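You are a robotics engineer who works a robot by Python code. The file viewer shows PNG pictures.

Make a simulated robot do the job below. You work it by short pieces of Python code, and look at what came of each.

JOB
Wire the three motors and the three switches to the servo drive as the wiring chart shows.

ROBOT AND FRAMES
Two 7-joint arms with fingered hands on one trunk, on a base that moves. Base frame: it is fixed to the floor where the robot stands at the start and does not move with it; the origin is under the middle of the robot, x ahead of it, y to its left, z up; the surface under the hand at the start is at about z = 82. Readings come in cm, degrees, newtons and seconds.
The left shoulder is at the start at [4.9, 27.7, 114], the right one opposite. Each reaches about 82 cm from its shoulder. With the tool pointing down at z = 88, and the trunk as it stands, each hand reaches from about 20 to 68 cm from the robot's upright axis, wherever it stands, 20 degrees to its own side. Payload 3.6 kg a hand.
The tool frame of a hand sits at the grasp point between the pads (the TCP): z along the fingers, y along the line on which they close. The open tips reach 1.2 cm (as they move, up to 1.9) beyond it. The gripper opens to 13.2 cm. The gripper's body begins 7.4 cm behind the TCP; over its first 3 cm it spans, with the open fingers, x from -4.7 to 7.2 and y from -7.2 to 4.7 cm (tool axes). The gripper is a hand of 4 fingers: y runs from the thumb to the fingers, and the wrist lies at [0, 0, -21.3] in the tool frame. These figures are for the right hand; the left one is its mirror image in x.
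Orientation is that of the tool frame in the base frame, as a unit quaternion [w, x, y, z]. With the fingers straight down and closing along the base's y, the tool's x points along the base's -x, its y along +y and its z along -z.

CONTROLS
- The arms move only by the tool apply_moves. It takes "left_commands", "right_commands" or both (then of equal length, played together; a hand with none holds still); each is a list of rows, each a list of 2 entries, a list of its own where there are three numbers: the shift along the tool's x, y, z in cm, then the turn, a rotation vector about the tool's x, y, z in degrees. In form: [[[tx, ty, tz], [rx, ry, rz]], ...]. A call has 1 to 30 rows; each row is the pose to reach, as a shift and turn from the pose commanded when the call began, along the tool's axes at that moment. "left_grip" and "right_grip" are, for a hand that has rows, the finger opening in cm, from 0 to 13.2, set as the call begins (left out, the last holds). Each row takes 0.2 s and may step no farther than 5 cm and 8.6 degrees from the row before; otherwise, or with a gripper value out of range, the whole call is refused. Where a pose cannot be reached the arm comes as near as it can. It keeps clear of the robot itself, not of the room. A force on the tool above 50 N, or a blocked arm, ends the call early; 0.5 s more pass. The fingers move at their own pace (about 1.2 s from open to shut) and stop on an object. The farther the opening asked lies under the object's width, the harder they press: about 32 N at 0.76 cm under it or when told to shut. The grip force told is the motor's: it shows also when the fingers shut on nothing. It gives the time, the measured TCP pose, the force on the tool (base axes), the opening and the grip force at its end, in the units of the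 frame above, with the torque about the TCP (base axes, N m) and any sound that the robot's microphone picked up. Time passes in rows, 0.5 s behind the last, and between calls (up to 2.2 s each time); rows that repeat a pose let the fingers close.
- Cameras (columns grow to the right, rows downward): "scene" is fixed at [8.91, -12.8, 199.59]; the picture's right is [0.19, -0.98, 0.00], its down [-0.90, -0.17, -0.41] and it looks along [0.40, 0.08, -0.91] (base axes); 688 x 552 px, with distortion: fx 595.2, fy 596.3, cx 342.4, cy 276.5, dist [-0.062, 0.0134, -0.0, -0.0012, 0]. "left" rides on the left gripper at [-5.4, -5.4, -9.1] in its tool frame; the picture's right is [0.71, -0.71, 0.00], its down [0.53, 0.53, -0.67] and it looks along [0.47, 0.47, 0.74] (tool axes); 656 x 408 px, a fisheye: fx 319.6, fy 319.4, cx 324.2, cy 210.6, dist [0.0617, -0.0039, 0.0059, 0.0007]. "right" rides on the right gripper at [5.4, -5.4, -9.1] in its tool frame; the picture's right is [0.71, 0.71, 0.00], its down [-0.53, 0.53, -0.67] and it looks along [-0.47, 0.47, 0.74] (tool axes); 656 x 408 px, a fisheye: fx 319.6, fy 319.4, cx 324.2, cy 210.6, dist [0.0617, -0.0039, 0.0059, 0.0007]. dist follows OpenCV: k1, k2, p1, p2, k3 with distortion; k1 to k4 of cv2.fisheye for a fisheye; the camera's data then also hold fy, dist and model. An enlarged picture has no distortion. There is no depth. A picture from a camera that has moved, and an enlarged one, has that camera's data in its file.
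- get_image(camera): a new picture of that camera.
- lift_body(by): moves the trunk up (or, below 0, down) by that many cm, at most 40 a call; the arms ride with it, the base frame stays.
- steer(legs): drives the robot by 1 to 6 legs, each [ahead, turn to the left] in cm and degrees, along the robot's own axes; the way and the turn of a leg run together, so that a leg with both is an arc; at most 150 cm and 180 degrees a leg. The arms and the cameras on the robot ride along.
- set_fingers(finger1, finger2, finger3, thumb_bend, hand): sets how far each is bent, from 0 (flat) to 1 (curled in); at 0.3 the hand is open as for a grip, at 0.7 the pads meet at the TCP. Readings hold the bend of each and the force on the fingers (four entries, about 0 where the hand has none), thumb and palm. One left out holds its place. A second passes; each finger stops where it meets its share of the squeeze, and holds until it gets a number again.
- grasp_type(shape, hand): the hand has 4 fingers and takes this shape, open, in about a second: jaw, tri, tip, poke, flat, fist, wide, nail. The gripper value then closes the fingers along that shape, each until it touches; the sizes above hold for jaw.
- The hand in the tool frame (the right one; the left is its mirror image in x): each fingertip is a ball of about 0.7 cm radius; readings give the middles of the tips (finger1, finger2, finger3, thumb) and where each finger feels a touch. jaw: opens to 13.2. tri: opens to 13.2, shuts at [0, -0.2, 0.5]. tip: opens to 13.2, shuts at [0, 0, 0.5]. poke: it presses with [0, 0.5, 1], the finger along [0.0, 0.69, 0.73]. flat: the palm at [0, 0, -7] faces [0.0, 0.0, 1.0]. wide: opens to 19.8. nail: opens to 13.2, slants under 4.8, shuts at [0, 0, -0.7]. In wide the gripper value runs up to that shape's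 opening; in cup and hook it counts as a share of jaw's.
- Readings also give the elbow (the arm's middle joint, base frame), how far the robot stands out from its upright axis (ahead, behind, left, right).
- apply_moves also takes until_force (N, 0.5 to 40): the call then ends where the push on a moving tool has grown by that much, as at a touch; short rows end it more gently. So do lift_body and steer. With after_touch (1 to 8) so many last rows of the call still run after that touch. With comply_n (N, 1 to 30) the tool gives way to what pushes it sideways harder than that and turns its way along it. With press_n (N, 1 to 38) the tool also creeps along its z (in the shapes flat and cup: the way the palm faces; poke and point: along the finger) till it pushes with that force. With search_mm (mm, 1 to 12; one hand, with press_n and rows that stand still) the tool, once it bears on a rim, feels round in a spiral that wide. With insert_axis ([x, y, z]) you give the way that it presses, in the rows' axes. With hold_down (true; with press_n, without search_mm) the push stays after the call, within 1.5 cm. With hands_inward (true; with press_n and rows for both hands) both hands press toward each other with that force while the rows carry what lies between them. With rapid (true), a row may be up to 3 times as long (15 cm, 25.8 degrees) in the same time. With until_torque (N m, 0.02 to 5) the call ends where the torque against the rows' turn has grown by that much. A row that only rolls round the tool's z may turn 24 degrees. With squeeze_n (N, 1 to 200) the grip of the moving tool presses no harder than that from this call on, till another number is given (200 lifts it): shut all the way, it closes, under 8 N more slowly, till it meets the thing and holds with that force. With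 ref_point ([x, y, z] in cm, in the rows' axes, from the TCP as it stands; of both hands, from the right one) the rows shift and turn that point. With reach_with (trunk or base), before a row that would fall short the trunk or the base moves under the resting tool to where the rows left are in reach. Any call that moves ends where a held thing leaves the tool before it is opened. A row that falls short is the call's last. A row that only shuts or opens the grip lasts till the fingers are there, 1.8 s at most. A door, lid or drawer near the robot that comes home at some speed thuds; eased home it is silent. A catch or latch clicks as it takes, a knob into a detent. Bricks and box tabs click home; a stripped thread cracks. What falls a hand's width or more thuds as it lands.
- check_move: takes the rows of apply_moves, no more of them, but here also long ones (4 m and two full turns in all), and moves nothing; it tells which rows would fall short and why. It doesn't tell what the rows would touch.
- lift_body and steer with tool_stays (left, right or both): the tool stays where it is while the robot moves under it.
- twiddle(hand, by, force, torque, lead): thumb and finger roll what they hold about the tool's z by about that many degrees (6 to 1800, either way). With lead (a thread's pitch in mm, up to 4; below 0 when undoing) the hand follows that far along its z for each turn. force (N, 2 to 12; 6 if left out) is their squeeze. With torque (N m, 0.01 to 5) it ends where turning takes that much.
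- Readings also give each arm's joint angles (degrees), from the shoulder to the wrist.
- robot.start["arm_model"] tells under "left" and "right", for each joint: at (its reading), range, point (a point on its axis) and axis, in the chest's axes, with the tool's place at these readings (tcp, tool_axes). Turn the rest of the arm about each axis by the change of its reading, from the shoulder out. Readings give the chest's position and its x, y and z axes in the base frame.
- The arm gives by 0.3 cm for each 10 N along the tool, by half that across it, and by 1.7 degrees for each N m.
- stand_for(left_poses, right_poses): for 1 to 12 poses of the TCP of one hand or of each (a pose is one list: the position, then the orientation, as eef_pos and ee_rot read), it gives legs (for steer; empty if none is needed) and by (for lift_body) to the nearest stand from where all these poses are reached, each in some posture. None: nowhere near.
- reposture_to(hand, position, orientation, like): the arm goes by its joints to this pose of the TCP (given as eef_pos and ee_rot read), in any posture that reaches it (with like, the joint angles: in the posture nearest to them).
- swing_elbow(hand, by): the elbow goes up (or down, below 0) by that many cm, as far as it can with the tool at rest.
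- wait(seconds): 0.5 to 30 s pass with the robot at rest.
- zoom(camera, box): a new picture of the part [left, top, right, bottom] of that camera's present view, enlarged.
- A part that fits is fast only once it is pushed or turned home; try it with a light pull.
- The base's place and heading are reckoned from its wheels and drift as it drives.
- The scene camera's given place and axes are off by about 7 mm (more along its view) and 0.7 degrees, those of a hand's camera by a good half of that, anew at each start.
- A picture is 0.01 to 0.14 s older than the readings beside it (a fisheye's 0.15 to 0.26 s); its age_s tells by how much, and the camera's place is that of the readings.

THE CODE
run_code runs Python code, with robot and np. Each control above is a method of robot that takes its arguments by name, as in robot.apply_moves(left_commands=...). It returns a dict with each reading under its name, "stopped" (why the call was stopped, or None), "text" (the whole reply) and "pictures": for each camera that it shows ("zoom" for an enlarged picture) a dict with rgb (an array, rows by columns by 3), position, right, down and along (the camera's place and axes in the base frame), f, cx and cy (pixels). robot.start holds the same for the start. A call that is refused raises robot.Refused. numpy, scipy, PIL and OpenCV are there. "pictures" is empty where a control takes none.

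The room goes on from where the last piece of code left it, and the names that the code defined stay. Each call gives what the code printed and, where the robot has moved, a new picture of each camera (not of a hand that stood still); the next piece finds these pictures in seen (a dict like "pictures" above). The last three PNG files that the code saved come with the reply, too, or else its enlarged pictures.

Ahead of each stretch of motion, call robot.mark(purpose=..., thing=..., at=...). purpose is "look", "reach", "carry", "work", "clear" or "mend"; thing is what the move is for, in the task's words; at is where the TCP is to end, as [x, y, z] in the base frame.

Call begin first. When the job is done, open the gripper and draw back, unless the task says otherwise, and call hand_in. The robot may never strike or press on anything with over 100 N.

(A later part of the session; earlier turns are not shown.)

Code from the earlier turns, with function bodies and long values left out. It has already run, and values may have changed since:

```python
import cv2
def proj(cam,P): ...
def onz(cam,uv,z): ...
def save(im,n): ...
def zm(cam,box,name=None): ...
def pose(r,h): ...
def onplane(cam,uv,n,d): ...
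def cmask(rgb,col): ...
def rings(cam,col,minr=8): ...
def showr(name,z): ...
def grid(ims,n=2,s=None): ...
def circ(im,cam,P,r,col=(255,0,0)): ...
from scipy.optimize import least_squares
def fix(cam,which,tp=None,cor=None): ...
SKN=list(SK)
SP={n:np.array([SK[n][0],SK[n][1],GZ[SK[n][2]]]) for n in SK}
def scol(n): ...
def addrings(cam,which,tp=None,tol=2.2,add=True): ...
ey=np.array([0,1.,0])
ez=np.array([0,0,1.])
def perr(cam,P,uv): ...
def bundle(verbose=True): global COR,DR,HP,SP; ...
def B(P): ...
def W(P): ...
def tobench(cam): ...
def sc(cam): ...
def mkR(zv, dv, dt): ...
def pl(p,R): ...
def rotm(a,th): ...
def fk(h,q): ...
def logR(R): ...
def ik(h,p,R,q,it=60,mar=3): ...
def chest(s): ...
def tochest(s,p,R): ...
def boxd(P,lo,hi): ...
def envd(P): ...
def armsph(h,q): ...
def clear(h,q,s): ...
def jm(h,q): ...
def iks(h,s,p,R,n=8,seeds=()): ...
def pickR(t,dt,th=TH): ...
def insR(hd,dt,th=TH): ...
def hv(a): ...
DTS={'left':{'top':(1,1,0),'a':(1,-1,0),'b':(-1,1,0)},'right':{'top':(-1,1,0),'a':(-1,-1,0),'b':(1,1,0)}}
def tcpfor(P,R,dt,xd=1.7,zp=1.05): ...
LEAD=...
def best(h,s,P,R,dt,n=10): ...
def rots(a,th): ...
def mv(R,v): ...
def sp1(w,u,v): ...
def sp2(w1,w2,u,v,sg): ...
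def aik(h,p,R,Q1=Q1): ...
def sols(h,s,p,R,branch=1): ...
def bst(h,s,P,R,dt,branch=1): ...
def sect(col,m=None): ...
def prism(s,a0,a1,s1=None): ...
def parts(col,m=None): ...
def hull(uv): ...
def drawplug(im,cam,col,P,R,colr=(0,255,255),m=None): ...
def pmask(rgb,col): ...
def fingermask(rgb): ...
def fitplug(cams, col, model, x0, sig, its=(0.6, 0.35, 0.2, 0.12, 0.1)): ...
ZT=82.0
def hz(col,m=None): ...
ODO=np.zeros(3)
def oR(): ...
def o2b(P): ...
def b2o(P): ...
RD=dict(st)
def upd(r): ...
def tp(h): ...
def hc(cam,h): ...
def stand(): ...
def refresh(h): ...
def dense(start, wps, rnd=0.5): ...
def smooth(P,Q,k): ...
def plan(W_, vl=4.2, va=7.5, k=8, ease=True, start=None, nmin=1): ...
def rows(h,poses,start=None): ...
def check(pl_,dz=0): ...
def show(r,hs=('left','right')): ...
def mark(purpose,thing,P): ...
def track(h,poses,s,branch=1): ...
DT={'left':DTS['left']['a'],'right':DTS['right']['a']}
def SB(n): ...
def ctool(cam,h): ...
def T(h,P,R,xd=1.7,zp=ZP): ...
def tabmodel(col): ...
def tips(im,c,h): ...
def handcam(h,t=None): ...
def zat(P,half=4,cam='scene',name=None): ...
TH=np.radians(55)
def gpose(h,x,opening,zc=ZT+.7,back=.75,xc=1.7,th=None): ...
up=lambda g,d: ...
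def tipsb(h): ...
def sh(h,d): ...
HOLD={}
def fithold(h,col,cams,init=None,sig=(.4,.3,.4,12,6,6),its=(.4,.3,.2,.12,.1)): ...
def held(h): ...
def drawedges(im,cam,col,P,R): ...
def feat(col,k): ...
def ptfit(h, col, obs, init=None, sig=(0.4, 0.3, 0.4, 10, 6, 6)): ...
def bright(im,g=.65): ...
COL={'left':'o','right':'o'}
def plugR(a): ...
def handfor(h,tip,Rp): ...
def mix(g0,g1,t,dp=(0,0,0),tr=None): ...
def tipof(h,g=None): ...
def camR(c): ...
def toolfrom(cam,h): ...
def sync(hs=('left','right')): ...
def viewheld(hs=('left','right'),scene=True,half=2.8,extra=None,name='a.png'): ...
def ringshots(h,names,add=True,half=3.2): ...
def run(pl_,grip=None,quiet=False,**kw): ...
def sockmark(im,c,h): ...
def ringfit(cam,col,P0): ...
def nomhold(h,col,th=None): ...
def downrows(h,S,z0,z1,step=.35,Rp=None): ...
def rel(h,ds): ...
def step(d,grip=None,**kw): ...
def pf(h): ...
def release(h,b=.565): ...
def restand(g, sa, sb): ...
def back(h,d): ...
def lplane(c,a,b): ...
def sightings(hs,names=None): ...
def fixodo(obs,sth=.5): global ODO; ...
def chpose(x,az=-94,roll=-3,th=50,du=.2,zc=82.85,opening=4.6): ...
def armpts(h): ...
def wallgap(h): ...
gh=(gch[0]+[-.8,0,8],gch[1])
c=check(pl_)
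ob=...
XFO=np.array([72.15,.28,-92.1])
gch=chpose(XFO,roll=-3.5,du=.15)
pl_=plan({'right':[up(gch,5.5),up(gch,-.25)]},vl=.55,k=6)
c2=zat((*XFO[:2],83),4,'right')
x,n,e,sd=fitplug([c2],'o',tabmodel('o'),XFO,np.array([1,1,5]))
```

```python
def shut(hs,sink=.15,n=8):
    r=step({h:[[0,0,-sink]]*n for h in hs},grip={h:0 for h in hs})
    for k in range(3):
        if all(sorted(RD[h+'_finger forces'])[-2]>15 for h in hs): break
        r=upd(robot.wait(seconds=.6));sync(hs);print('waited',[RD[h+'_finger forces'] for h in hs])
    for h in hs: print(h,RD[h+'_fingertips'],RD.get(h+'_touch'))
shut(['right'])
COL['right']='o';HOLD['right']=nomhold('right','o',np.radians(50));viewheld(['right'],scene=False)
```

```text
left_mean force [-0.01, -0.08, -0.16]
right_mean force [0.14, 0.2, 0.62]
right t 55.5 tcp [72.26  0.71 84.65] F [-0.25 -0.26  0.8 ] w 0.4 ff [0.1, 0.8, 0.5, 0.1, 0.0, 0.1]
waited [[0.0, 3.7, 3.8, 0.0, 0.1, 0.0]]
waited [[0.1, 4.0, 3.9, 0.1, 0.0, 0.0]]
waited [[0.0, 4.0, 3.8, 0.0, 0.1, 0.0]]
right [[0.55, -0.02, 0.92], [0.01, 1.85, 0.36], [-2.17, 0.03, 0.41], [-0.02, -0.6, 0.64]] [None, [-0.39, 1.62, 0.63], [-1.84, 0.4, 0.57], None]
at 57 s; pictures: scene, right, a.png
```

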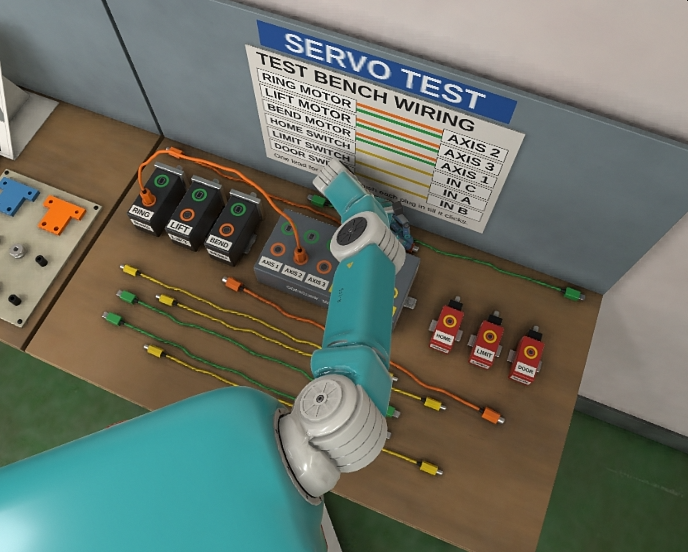

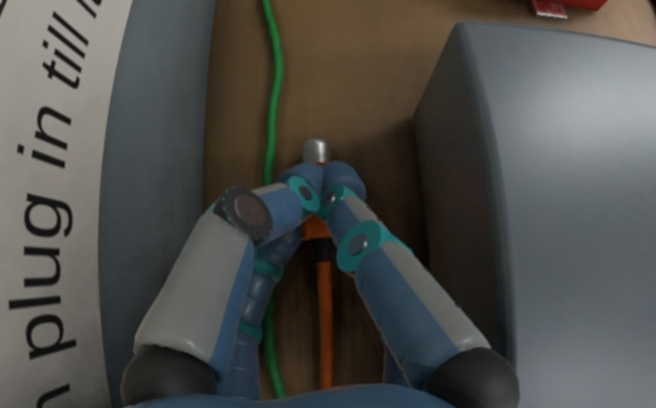

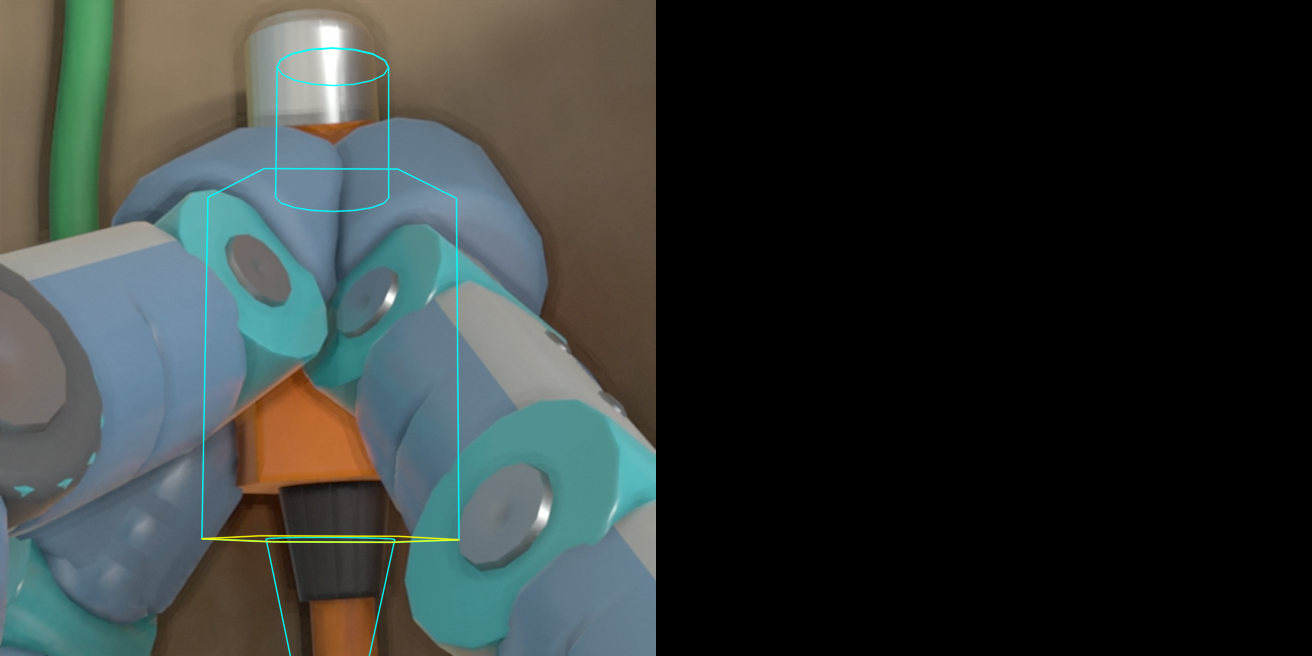

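```python
print(RD['right_bend'],RD['right_finger_force'],pf('right'))
r=upd(robot.set_fingers(hand='right',finger2=.75,finger3=.75));sync(['right'])
print(r['stopped'],RD['right_bend'],RD['right_finger forces'],RD['right_finger_force'],RD['right_fingertips'],B(RD['right_contact_force']),RD.get('right_touch'))
HOLD['right']=nomhold('right','o',np.radians(50));viewheld(['right'],scene=False)
```

```text
[0.66, 0.63, 0.62, 0.7] 5.4 ['finger2', 'finger3']
None [0.66, 0.63, 0.61, 0.7] [0.1, 8.3, 9.3, 0.0, 0.0, 0.0] 8.8 [[0.55, -0.02, 0.92], [0.03, 1.67, 0.72], [-2.06, -0.03, 0.81], [-0.02, -0.6, 0.64]] [0.2  1.47 6.3 ] [None, [-0.42, 1.56, 0.91], [-1.92, 0.27, 0.92], None]
at 58 s; pictures: scene, right, a.png
```

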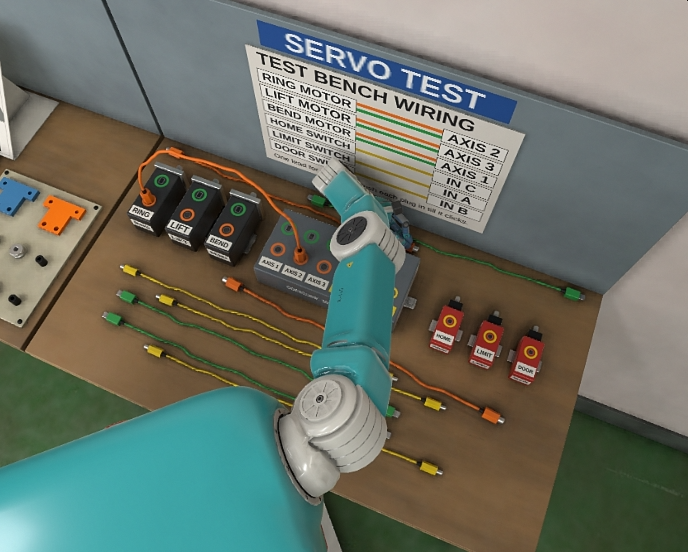

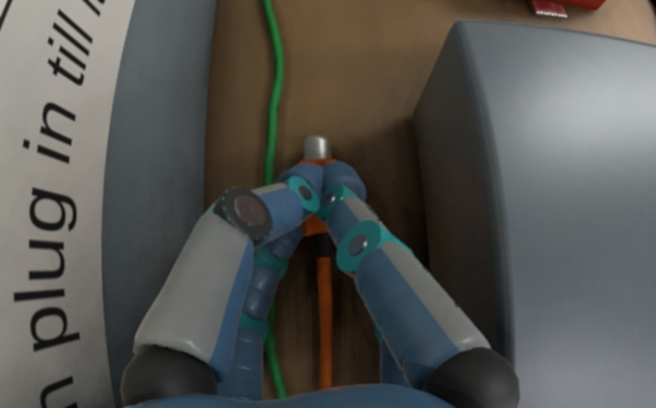

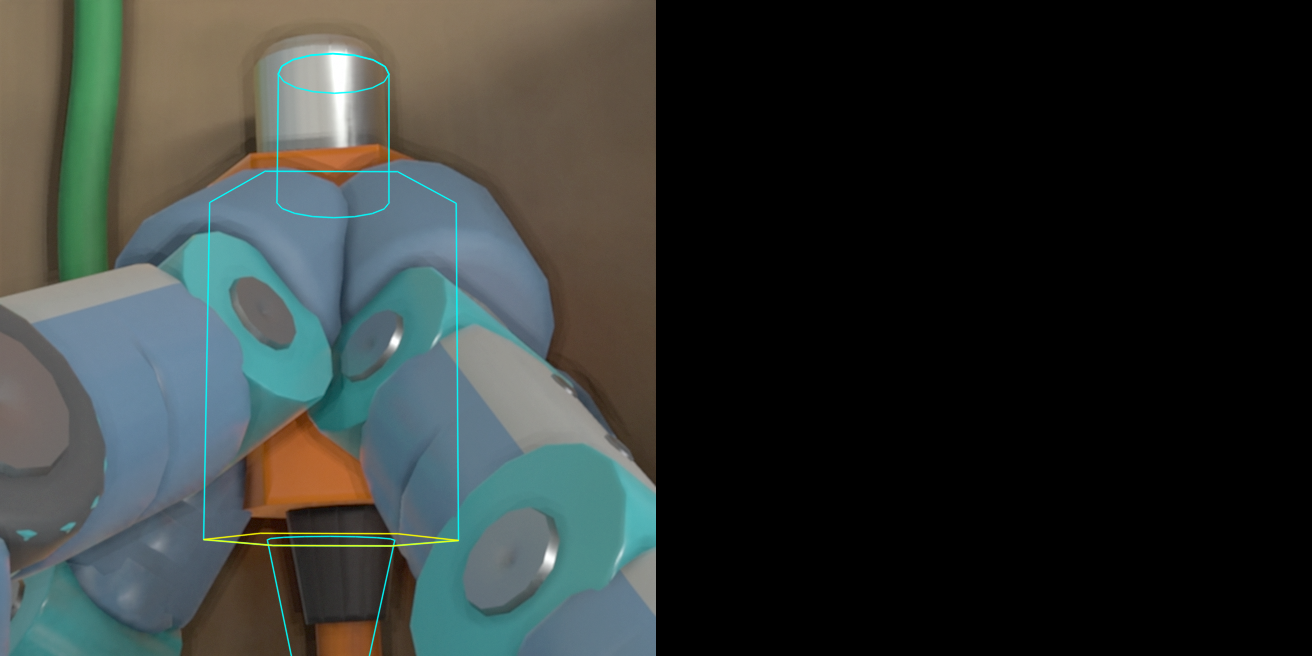

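```python
g0=tp('right')
g1=(g0[0]+[-.3,0,5],g0[1]);g2=(g0[0]+[-1.5,0,12],g0[1]);g3=T('right',(68,-4,122),pickR(hv(-75),DT['right'],np.radians(45)))
pl_=plan({'right':[g1,g2,g3]},vl=3,k=10);print(track('right',pl_['right'],stand()))
c=check(pl_);print(c)
if c.startswith('every'):
    mark('carry','orange lead from behind the drive',g3[0]);r=run(pl_);print(wallgap('right'))
    c1=zat((70,20,95),32);save(c1['rgb'],'a.png')
```

```text
[32, 29, 28, 26, 25, 24, 24, 24, 23, 24, 24, 25, 26, 27, 27, 28]
every row is in reach
right_touch [None, [-0.35, 1.63, 1.31], [-1.8, 0.42, 1.07], None]
right t 61.7 tcp [ 68.48  -4.94 123.28] F [-0.65  0.17  0.2 ] w 0.04 ff [0.0, 5.5, 5.3, 0.0, 0.0, 0.0] q [127, 89, -126, 97, -94, 115, 90] err [ 0.26 -0.12 -0.28] [-0.16 -0.12 -0.15]
(np.float64(8.506491795061976), array([ 49.87, -15.08, 141.25]), array([ 64.64,   9.63, 138.31]))
at 62 s; pictures: scene, right, a.png
```

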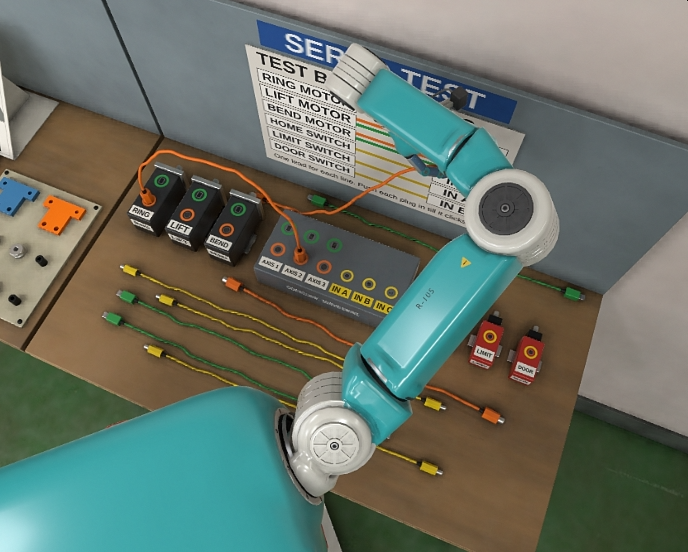

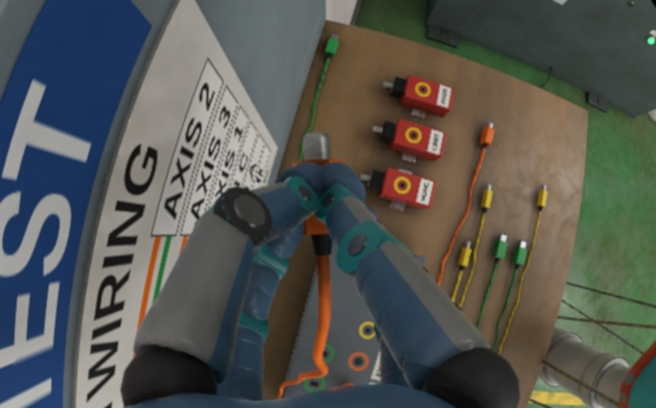

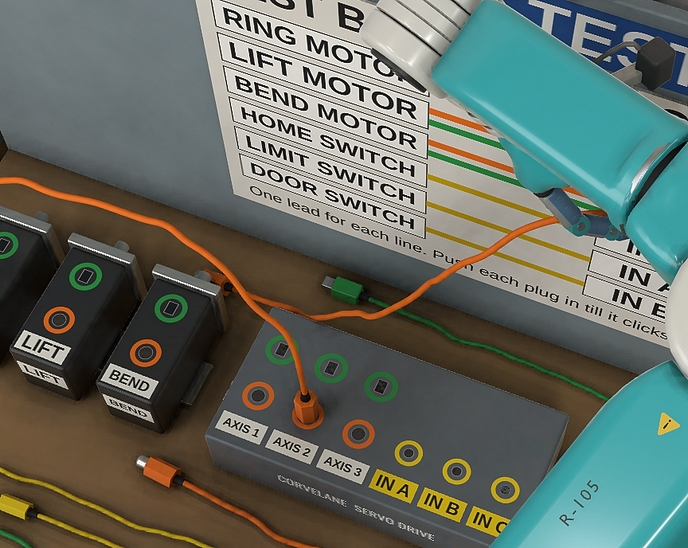

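```python
s1=stand();s1b=(s1[0],s1[1],0,s1[3])
def HP(h,P,az,th): return T(h,P,pickR(hv(az),DT[h],np.radians(th)),1.35)
w1=[HP('right',(72,-2,138),-45,60),HP('right',(71,-3,152),-10,75),HP('right',(60,-8,153),15,75)]
w2=[HP('right',(34,-38,146),40,72),HP('right',(29,-25,128),60,55),HP('right',(26,5,100),85,45),HP('right',(24.5,31,84),90,45)]
print(restand(w1[-1],s1,s1b)[0])
pl_=plan({'right':w1+[restand(g,s1b,s1) for g in w2]},k=5)
print(track('right',pl_['right'],s1),track('right',pl_['right'],s1,-1))
print(check(pl_))
```

```text
[ 29.07 -43.03 154.43]
[28, 27, 28, 28, 30, 31, 32, 32, 33, 34, 33, 32, 29, 23, 23, 24, 28, 31, 33, 34, 35, 34, 33, 33, 34, 34, 31, 25, 19, 13, 7, 2, -1, -1, -1, -1, -1, -1, -1, 2, 8, 14, 20, 18, 18, 18, 18] [11, 15, 21, 27, 30, 31, 32, 32, 33, 34, 33, 32, 29, 23, 19, 15, 18, 22, 29, 34, 35, 34, 30, 29, 29, 28, 28, 25, 19, 13, 7, 2, -1, -1, -1, -1, -1, -1, -1, 2, 8, 14, 22, 29, 31, 28, 26]
right hand would fall short: row 15, 16, 17, 18, 19, 20, 21, 22, 23, 24 (row 15: joint 2, 4 at its end (1 is at the shoulder); short by 7.1 cm and 299.0 degrees; another posture of the arm reaches the last pose; with reach_with the robot looks for a place from which the rows are in reach)
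at 62 s; pictures: scene
```

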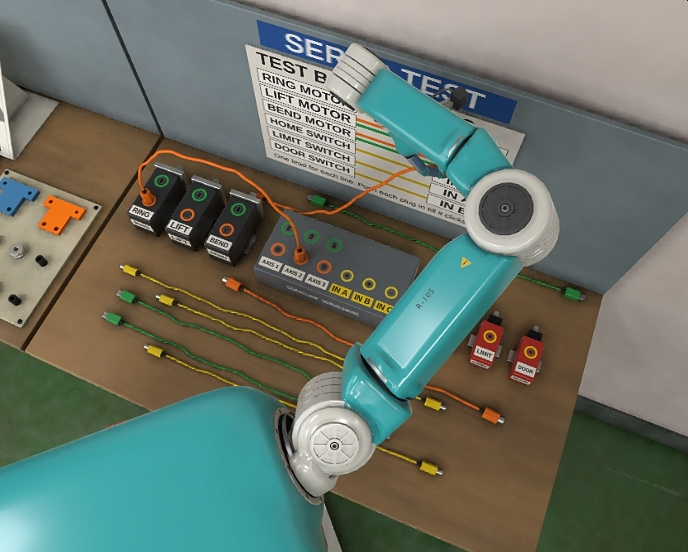

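```python
def chk2(poses,h='right',n=30):
    o=[poses[int(round(i))] for i in np.linspace(0,len(poses)-1,min(n,len(poses)))]
    t=robot.check_move(**{h+'_commands':rows(h,o)})['text'];return t.split('\n')[0][:230]
w1=[HP('right',(72,-2,138),-45,60),HP('right',(71,-3,152),-15,72),HP('right',(60,-4,153),10,70)]
print(restand(w1[-1],s1,s1b)[0])
for w2 in([HP('right',(32,-38,143),-10,50),HP('right',(31,-27,124),20,25),HP('right',(29,-3,104),60,25),HP('right',(24.5,31,84),85,40)],
          [HP('right',(32,-38,143),-20,50),HP('right',(34,-25,122),10,30),HP('right',(30,0,102),60,30),HP('right',(24.5,31,84),85,45)],
          [HP('right',(32,-38,143),-20,45),HP('right',(31,-25,120),-10,15),HP('right',(28,0,102),50,15),HP('right',(24.5,31,84),85,35)]):
    pl_=plan({'right':w1+[restand(g,s1b,s1) for g in w2]},k=5)
    print(track('right',pl_['right'],s1));print(chk2(pl_['right']))
```

```text
[ 31.98 -40.23 154.44]
[28, 27, 28, 28, 30, 31, 32, 33, 35, 34, 31, 30, 28, 24, 23, 22, 22, 22, 22, 19, 21, 18, 14, 8, 4, 0, -1, -1, -1, -1, -1, -1, -1, 4, 9, 15, 18, 17, 16, 16, 16]
right hand would fall short: row 19, 20, 21, 22, 23, 24, 26 (row 19: joint 1, 4 at its end (1 is at the shoulder); short by 5.3 cm and 6.0 degrees; another posture of the arm reaches the last pose; with reach_with the robot looks 
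[28, 27, 28, 29, 30, 31, 32, 33, 34, 34, 32, 30, 28, 26, 24, 23, 23, 22, 19, 20, 16, 13, 10, 5, 1, -1, -1, -1, -1, -1, -1, -1, 0, 4, 9, 14, 13, 12, 11, 11, 11]
right hand would fall short: row 19, 20, 21, 22, 23, 24, 25, 26, 27, 28, 29, 30 (row 19: joint 1, 4 at its end (1 is at the shoulder); short by 7.2 cm and 10.0 degrees; another posture of the arm reaches the last pose; with reach_
[28, 27, 28, 29, 30, 31, 32, 33, 34, 34, 32, 30, 29, 26, 24, 23, 23, 23, 24, 21, 17, 16, 15, 12, 7, 4, 1, -1, -1, -1, -1, -1, 0, 3, 8, 13, 19, 25, 24, 23, 23, 22]
right hand would fall short: row 19, 20, 21, 22, 23, 24, 25, 26, 27, 28, 29, 30 (row 19: joint 3, 4 at its end (1 is at the shoulder); short by 2.0 cm and 4.0 degrees; another posture of the arm reaches the last pose; with reach_w
at 62 s; pictures: scene
```

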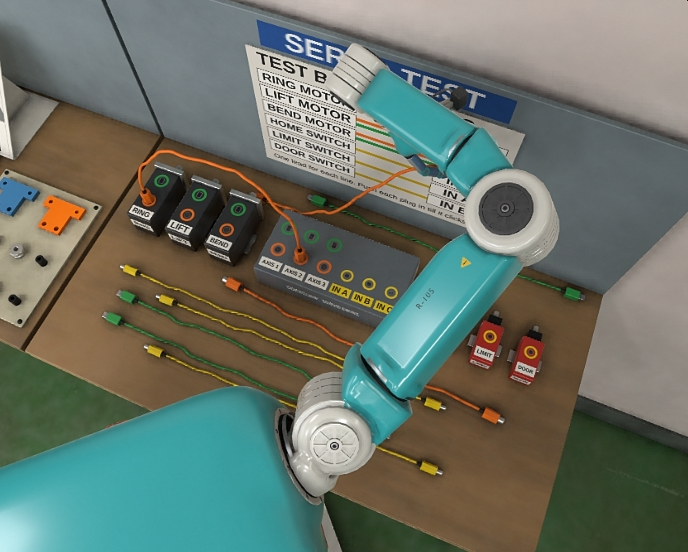

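```python
w1=[HP('right',(72,-2,138),-45,60),HP('right',(71,-3,152),-15,70),HP('right',(57,-6,153),10,62)]
print(restand(w1[-1],s1,s1b)[0])
for w2 in([HP('right',(27,-39,143),-25,48),HP('right',(38,-20,129),-10,20),HP('right',(36,4,112),45,15),HP('right',(27,21,95),75,25),HP('right',(24.5,31,84),85,35)],
          [HP('right',(27,-39,143),-40,45),HP('right',(37,-20,129),-30,15),HP('right',(35,4,112),30,5),HP('right',(27,21,95),65,15),HP('right',(24.5,31,84),85,30)],
          [HP('right',(27,-39,143),-10,48),HP('right',(41,-19,129),20,28),HP('right',(40,4,112),55,25),HP('right',(28,22,95),75,28),HP('right',(24.5,31,84),85,35)]):
    pl_=plan({'right':w1+[restand(g,s1b,s1) for g in w2]},k=5)
    print(track('right',pl_['right'],s1));print(chk2(pl_['right']))
```

```text
[ 28.6  -39.68 154.43]
[28, 27, 28, 29, 30, 31, 32, 33, 34, 34, 32, 30, 25, 22, 21, 21, 23, 21, 16, 23, 23, 21, 20, 17, 15, 13, 12, 13, 14, 16, 15, 15, 16, 18, 20, 24, 29, 30, 26, 23, 22]
right hand would fall short: row 10, 11, 12, 13, 25 (row 10: joint 1, 6 at its end (1 is at the shoulder); short by 1.5 cm and 3.0 degrees; another posture of the arm reaches the last pose; with reach_with the robot looks for a pl
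[28, 27, 28, 28, 30, 32, 32, 33, 34, 34, 31, 30, 24, 24, 26, 26, 21, 17, 17, 18, 17, 21, 22, 19, 18, 17, 17, 18, 20, 22, 22, 22, 22, 24, 27, 31, 30, 26, 23, 20, 19]
right hand would fall short: row 10, 11, 12, 13, 14, 15, 27 (row 10: joint 1, 6 at its end (1 is at the shoulder); short by 2.2 cm and 4.0 degrees; another posture of the arm reaches the last pose; with reach_with the robot looks 
[28, 27, 28, 29, 30, 31, 32, 33, 34, 34, 32, 30, 25, 21, 20, 18, 17, 18, 21, 24, 24, 26, 29, 25, 22, 19, 16, 15, 14, 15, 16, 17, 16, 16, 16, 18, 21, 25, 29, 30, 26, 23, 22]
right hand would fall short: row 9, 10, 11, 12, 24 (row 9: joint 1, 6 at its end (1 is at the shoulder); short by 1.2 cm and 2.0 degrees; another posture of the arm reaches the last pose; with reach_with the robot looks for a plac
at 62 s; pictures: scene
```

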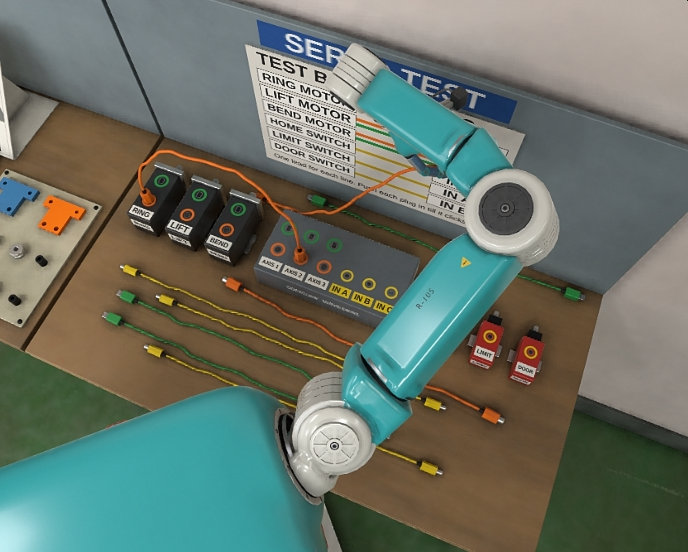

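```python
w1=[HP('right',(72,-3,136),-48,62),HP('right',(72,-4,146),-25,74),HP('right',(70,-5,154),-12,80)]
pl_=plan({'right':w1},vl=2.6,k=10);c=check(pl_);print(c,len(pl_['right']))
if c.startswith('every'):
    mark('carry','orange lead from behind the drive',w1[-1][0]);r=run(pl_)
    c1=zat((68,2,105),30);save(c1['rgb'],'a.png')
```

```text
every row is in reach 15
right_touch [None, [-0.42, 1.6, 1.39], [-1.92, 0.37, 1.23], None]
right t 65.7 tcp [ 69.74  -4.98 155.44] F [-0.55  0.19 -1.3 ] w 0.04 ff [0.1, 5.0, 5.0, 0.0, 0.1, 0.1] q [154, 103, -104, 106, -135, 102, 10] err [-0.01 -0.03  0.02] [0.24 0.25 0.25]
at 67 s; pictures: scene, right, a.png
```

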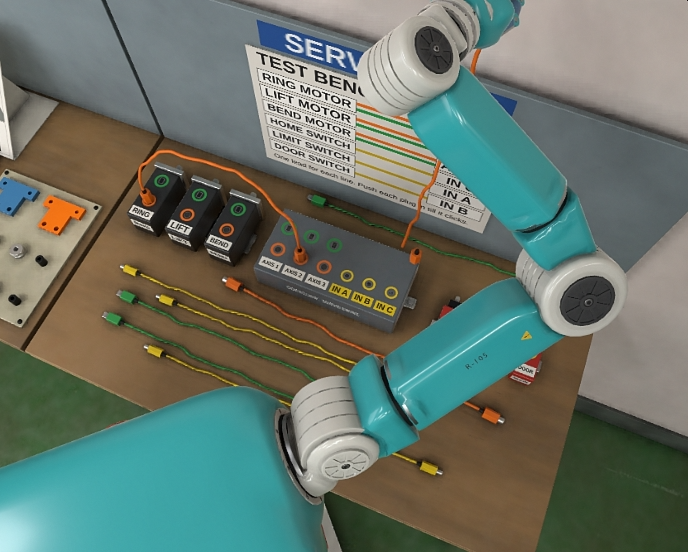

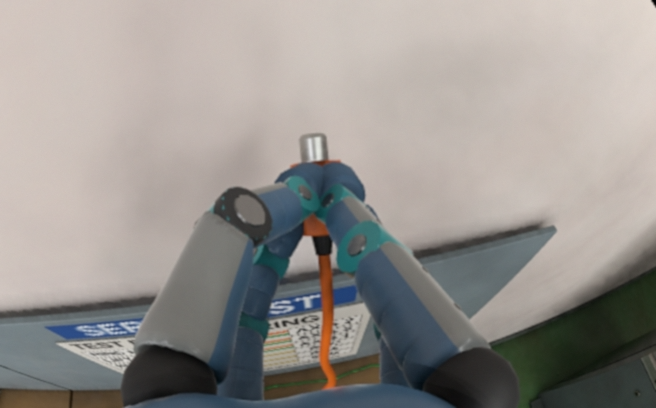

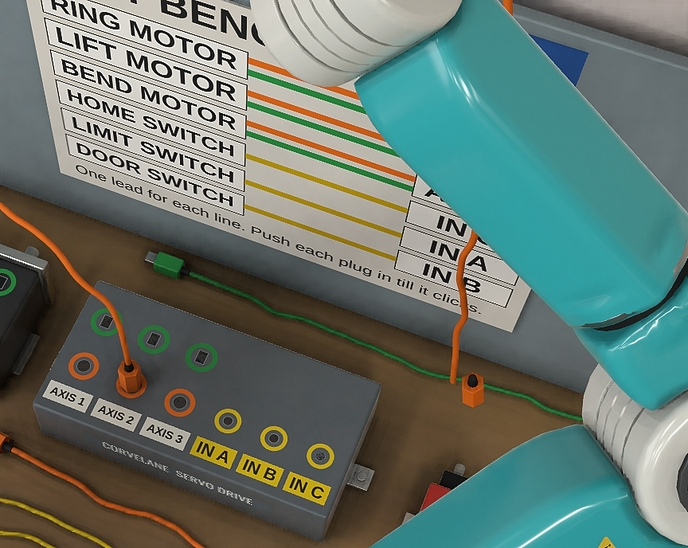

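```python
mark('carry','orange lead from behind the drive',restand(tp('right'),s1,s1b)[0])
r=upd(robot.steer(legs=[[0,-44.3]]));print(r['stopped'],r.get('heard'),RD['t']);sync();print(stand(),tp('right')[0],tp('left')[0],RD['right_finger forces'])
```

```text
None None 70.2
(np.float64(1.811272924580119), np.float64(15.725883778309077), np.float64(0.21856955624240904), 11.819999999999993) [ 37.92 -44.71 155.39] [ 34.27  41.39 108.83] [0.0, 4.8, 4.2, 0.0, 0.1, 0.0]
at 71 s; pictures: scene, right, left
```

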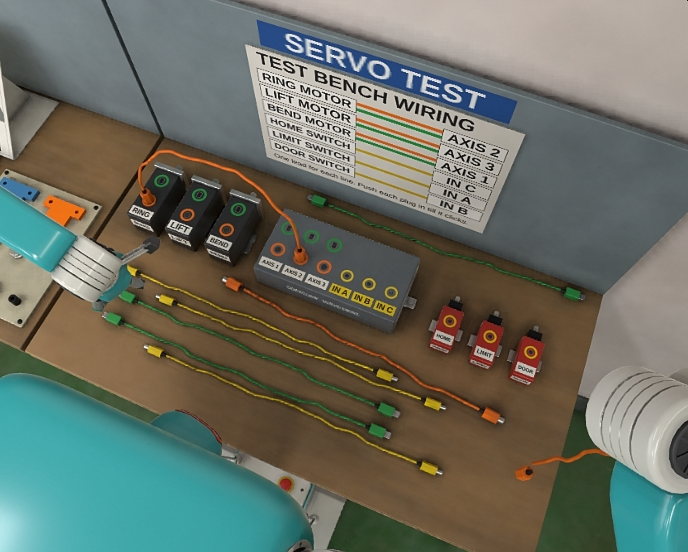

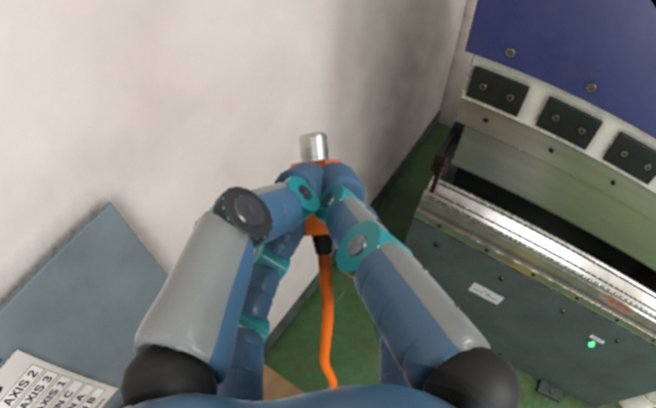

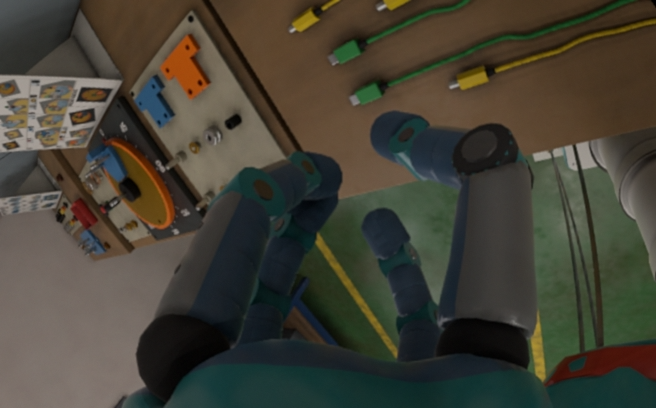

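```python
PX={}
for n,col in(('O1','o'),('Y1','y'),('Y2','y'),('G1','g'),('G2','g'),('Y3','y')):
    for i,a in((0,90),(1,-90)):
        x0=[LEAD[n][i][0]-.1,LEAD[n][i][1]-(.4 if i==0 else 0),a];c=zat((*x0[:2],83));x,k,e,sd=fitplug([c],col,tabmodel(col),x0,np.array([1,1,10]));PX[n,i]=x;print(n,i,x,k,round(e,3))
for n,col in(('G1','g'),('G2','g'),('Y3','y')):
    c=zat((*PX[n,0][:2],83),4,'left');x,k,e,sd=fitplug([c],col,tabmodel(col),PX[n,0],np.array([1,1,10]),its=(1,.6,.35,.2,.1));print('hand',n,x-PX[n,0],k,round(e,3))
cs=sc(robot.get_image(camera='scene')['pictures']['scene']);print(onz(cs,(523,473),98))
c=zat((30,-38,98),12);save(c['rgb'],'a.png')
```

```text
O1 0 [49.48 30.96 85.08] 38 0.007
O1 1 [ 44.09 -27.74 -95.32] 40 0.013
Y1 0 [43.75 53.13 91.02] 22 0.008
Y1 1 [ 43.67  -5.74 -90.56] 38 0.015
Y2 0 [40.79 42.4  91.65] 36 0.008
Y2 1 [ 41.93 -16.51 -88.95] 37 0.016
G1 0 [38.09 50.37 87.78] 36 0.033
G1 1 [ 37.28  -8.49 -90.18] 31 0.021
G2 0 [32.69 50.52 88.82] 39 0.039
G2 1 [ 32.84  -8.36 -89.34] 33 0.019
Y3 0 [30.09 38.99 90.42] 36 0.012
Y3 1 [ 30.19 -19.92 -89.86] 36 0.006
hand G1 [ 0.13 -0.22  1.32] 36 0.034
hand G2 [ 0.17 -0.18  5.11] 18 0.028
hand Y3 [ 0.14 -0.14 -0.59] 42 0.025
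[ 32.91 -33.23  98.  ]
at 82 s; pictures: a.png
```

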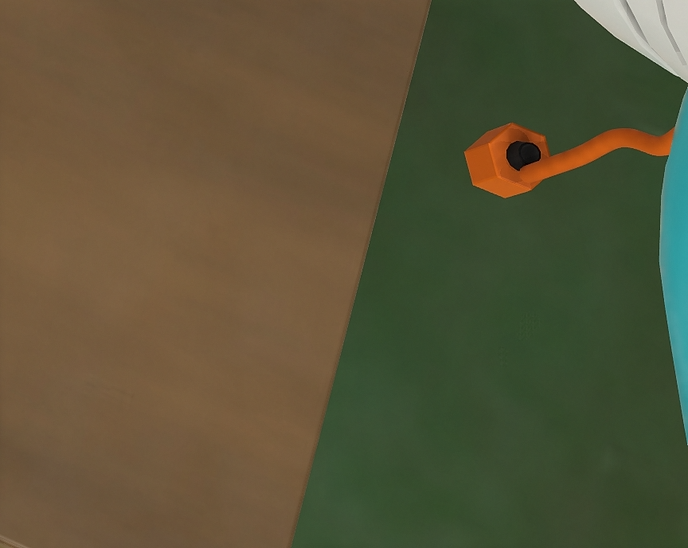

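```python
s2=stand()
w2=[HP('right',(29.5,-37,141),-40,62),HP('right',(33,-29,134),-30,45),HP('right',(38,-15,126),-10,22),HP('right',(36,6,111),45,15),HP('right',(27,22,95),75,25),HP('right',(24.5,31,84.5),88,35)]
pl_=plan({'right':w2},k=8);print(track('right',pl_['right'],s2));print(chk2(pl_['right']))
```

```text
[34, 28, 22, 18, 14, 13, 12, 13, 16, 19, 21, 20, 16, 13, 10, 9, 10, 11, 12, 13, 12, 12, 13, 15, 18, 23, 28, 25, 23, 22]
every row is in reach
at 83 s; pictures: scene
```

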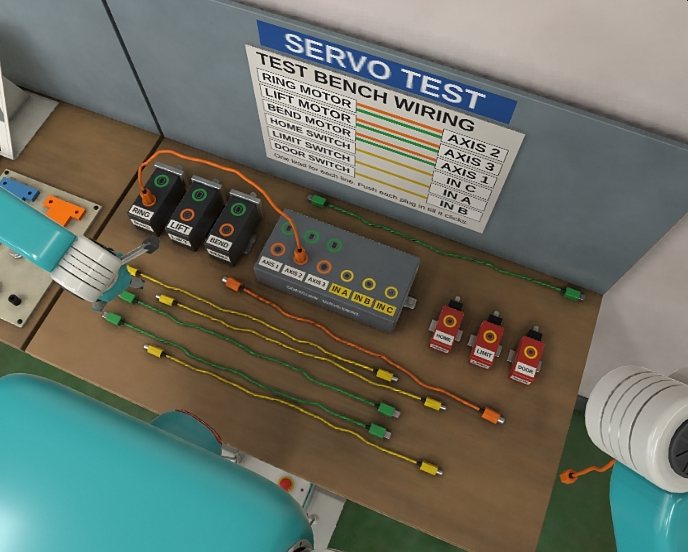

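```python
w2=[HP('right',(29.5,-36,143),-42,64),HP('right',(31.5,-29,134),-32,48)]
pl_=plan({'right':w2},vl=1.9,va=4,k=20);c=check(pl_);print(c,len(pl_['right']))
if c.startswith('every'):
    mark('carry','orange lead to the front lane',w2[-1][0]);r=run(pl_)
```

```text
every row is in reach 17
right_touch [None, [-0.37, 1.73, 1.43], [-1.71, 0.37, 1.01], None]
right t 87.0 tcp [ 31.98 -29.24 135.15] F [-0.17 -0.14  0.2 ] w 0.04 ff [0.0, 5.0, 4.8, 0.1, 0.1, 0.0] q [139, 116, -84, 137, -88, 107, 27] err [ 0.03  0.04 -0.18] [ 0.09 -0.02  0.19]
at 88 s; pictures: scene, right
```

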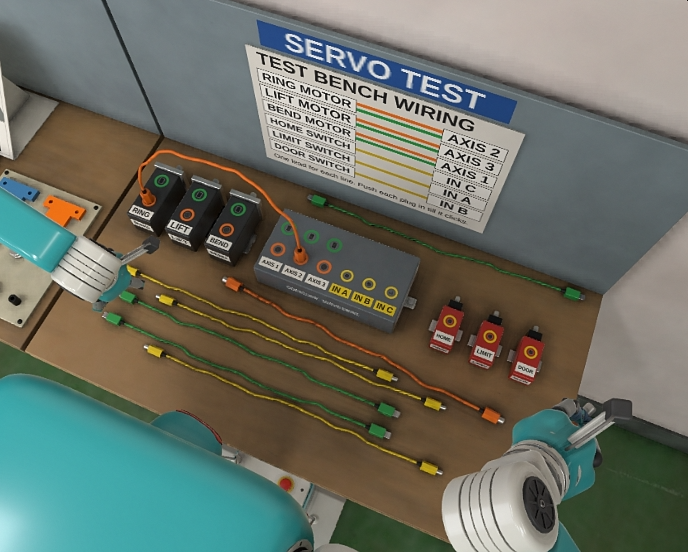

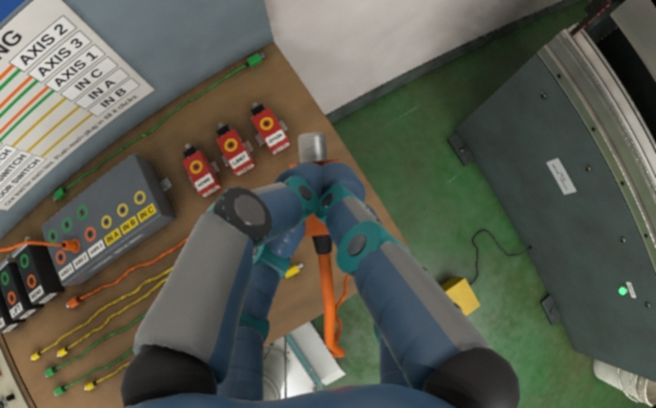

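```python
c=hc(zm('right',[280,220,420,380]),'right');im=bright(c['rgb']).copy()
for u in(20,25,30,35):
    for v in(-20,-25,-30,-35,-40):
        q=proj(c,[u,v,82.5])[0].astype(int);cv2.circle(im,tuple(q),2,(255,0,255),-1);cv2.putText(im,'%d,%d'%(u,v),tuple(q+3),0,.35,(255,255,255),1)
c1=zat((25,-28,83),14)
save(grid([im,c1['rgb']]),'a.png')
```

```text
at 90 s; pictures: a.png
```

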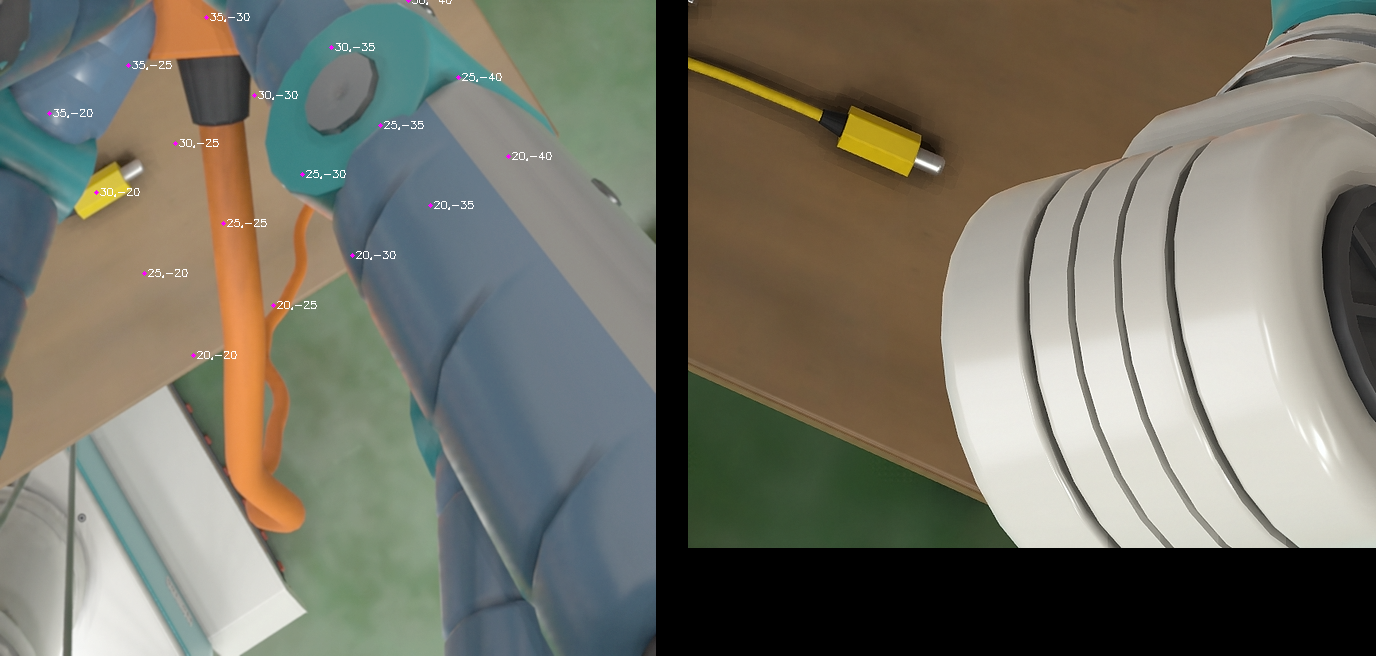

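```python
w2=[HP('right',(38,-15,125),-10,22),HP('right',(36,6,110),45,15),HP('right',(26.5,22,95),78,27),HP('right',(24.3,31.5,86),90,40)]
pl_=plan({'right':w2},vl=3.5,k=10);c=check(pl_);print(c,len(pl_['right']))
if c.startswith('every'):
    mark('carry','orange lead to the front lane',w2[-1][0]);r=run(pl_)
```

```text
every row is in reach 26
right_touch [None, [-0.35, 1.7, 1.38], [-1.68, 0.27, 1.06], None]
right t 95.9 tcp [24.31 32.18 87.12] F [ 0.97  0.72 -0.2 ] w 0.04 ff [0.0, 4.6, 4.6, 0.0, 0.1, 0.0] q [81, 4, -107, 103, -149, 34, 14] err [ 0.01 -0.03 -0.13] [ 0.06  0.15 -0.26]
at 96 s; pictures: scene, right
```

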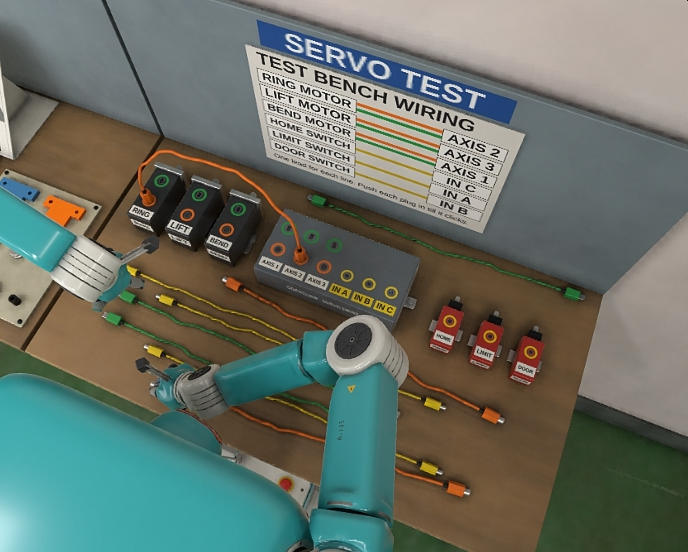

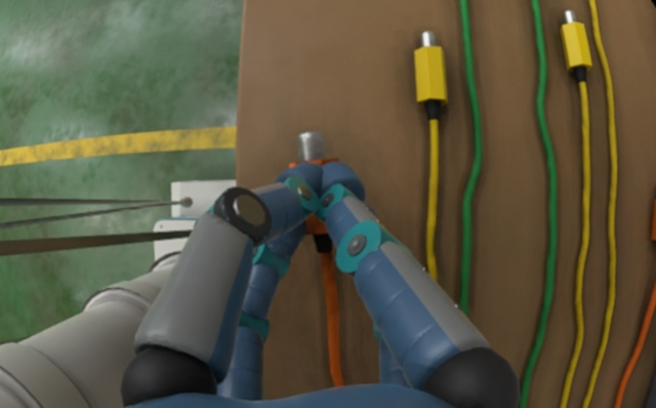

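```python
print(tipsb('right'))
z=np.sort(tipsb('right')[:,2])[:2].mean()
mark('carry','orange lead to the front lane',tp('right')[0]-[0,0,z-83.35])
pl_=plan({'right':[sh('right',[0,.3,83.35-z])]},vl=.6);r=run(pl_,until_force=3);print(tipsb('right'))
mark('clear','orange lead in the front lane',tp('right')[0]+[4,-2,10])
r=step({'right':[[0,0,.1],[0,0,.3],[0,0,1.5],[0,0,4]]},grip={'right':4.6})
```

```text
[[24.69 33.08 86.68]
 [25.51 31.75 85.82]
 [22.97 31.59 85.72]
 [23.88 32.91 86.9 ]]
STOPPED stopped in row 7 (right hand): the force on the tool changed by as much as was asked; the commanded pose now lies on the row's line, as far along as the tool got
right_touch [None, [-0.49, 1.76, 1.44], [-1.73, 0.32, 1.17], None]
right t 97.8 tcp [24.22 32.55 85.2 ] F [-0.31  0.03  2.2 ] w 0.04 ff [0.0, 7.5, 7.2, 0.1, 0.0, 0.1] q [78, 3, -108, 100, -151, 33, 13] err [-0.09  0.07  0.5 ] [-0.1  -0.05 -0.01]
[[24.52 33.33 84.71]
 [25.42 32.12 83.9 ]
 [22.88 31.95 83.8 ]
 [23.79 33.28 84.98]]
right t 99.1 tcp [24.31 32.44 89.31] F [-1.22  0.45  0.4 ] w 4.61 ff [0.1, 0.0, 0.0, 0.1, 0.0, 0.0]
at 99 s; pictures: scene, right
```

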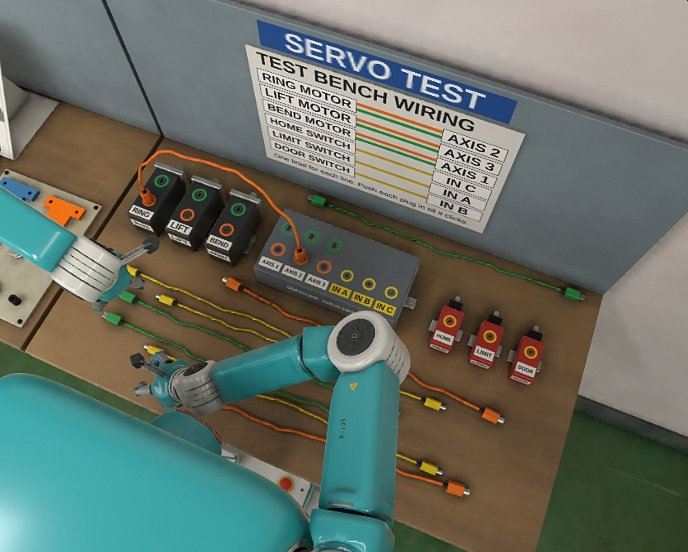

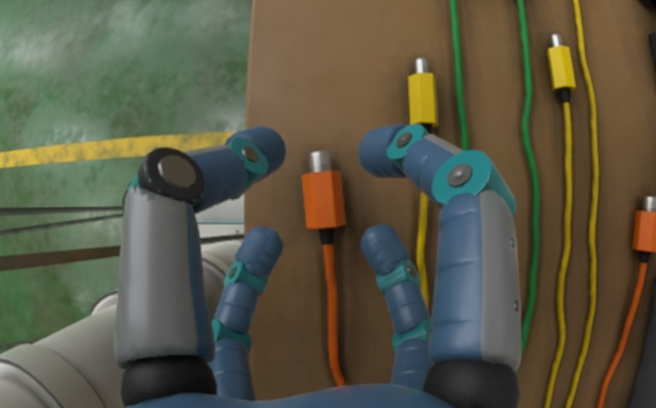

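```python
DT['right']=DTS['right']['a'];COL={'left':'g','right':'g'}
def gpose(h,x,opening,zc=ZT+.8,back=.65,th=None,az=None,xc=1.2):
    th=th or TH;t=hv(x[2]);R=pickR(hv(x[2] if az is None else az),DT[h],th);xo=(opening/2+.66)*.7071
    return T(h,np.r_[x[:2],zc]-t*(back+(xo-xc)*np.cos(th)),R,xo)
s2=stand();S2=(8.5,s2[1],0,s2[3]);print(s2)
XL=np.array([38.09,50.37,90.]);XR=np.array([37.28,-8.49,-90.])
gl=gpose('left',XL,4.0);gr=gpose('right',XR,4.0)
hl=restand(up(gl,6),S2,s2);hr=restand(up(gr,6),S2,s2)
wp={'left':[mix(tp('left'),hl,.3,(0,4,0)),hl],'right':[mix(tp('right'),hr,.4,(10,0,8),.45),hr]}
pl_=plan(wp,k=25)
for h in DT: print(track(h,pl_[h],s2))
print(check(pl_),len(pl_['left']))
ws=[np.linalg.norm((a[0]-21.3*a[1][:,2])-(b[0]-21.3*b[1][:,2])) for a,b in zip(pl_['left'],pl_['right'])];print(np.round(ws),np.round([np.linalg.norm(a[0]-b[0]) for a,b in zip(pl_['left'],pl_['right'])]))
# rest of the cycle
HN={h:(np.array(DT[h])/2**.5*1.2+ez*.4+nomhold(h,'g')[1]@[.6,0,-.2],nomhold(h,'g')[1]) for h in DT};HOLD=dict(HN)
AZ={'left':-90,'right':90};TG={'left':'BENDg','right':'A1g'}
w={h:[g_,handfor(h,(48,v,106),plugR(AZ[h])),handfor(h,(56,SB(TG[h])[1],114),plugR(AZ[h])),handfor(h,SB(TG[h])+[1.3,0,24],plugR(AZ[h])),handfor(h,SB(TG[h])+[1.3,0,8],plugR(AZ[h])),handfor(h,SB(TG[h])+[0,0,-2],plugR(AZ[h]))] for h,g_,v in(('left',gl,44),('right',gr,14))}
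for h in DT:
    o=plan({h:wp[h]+[restand(g_,S2,s2) for g_ in w[h]]},k=5)[h];print(track(h,o[::2],s2));print(chk2(o,h))
```

```text
(np.float64(1.811272924580119), np.float64(15.725883778309077), np.float64(0.21856955624240904), 11.620000000000005)
[1, 1, 1, 0, 0, 0, 0, 0, 1, 2, 4, 6, 8, 11, 14, 17, 19, 19, 19]
[22, 23, 26, 28, 27, 27, 27, 28, 28, 28, 28, 28, 28, 28, 29, 27, 25, 22, 22]
every row is in reach 19
[27. 25. 24. 23. 22. 21. 20. 20. 20. 20. 19. 19. 20. 20. 20. 21. 22. 23. 23.] [23. 23. 23. 23. 25. 26. 29. 31. 34. 36. 39. 42. 44. 47. 50. 53. 55. 57. 58.]
[1, 1, 9, 19, 20, 20, 15, 14, 18, 24, 30, 38, 50, 48, 53, 57, 61]
every row is in reach
[22, 27, 27, 28, 29, 28, 28, 28, 23, 22, 29, 27, 24, 23, 25, 27, 40, 58, 49, 45, 41, 37, 34]
every row is in reach
at 99 s; pictures: scene
```

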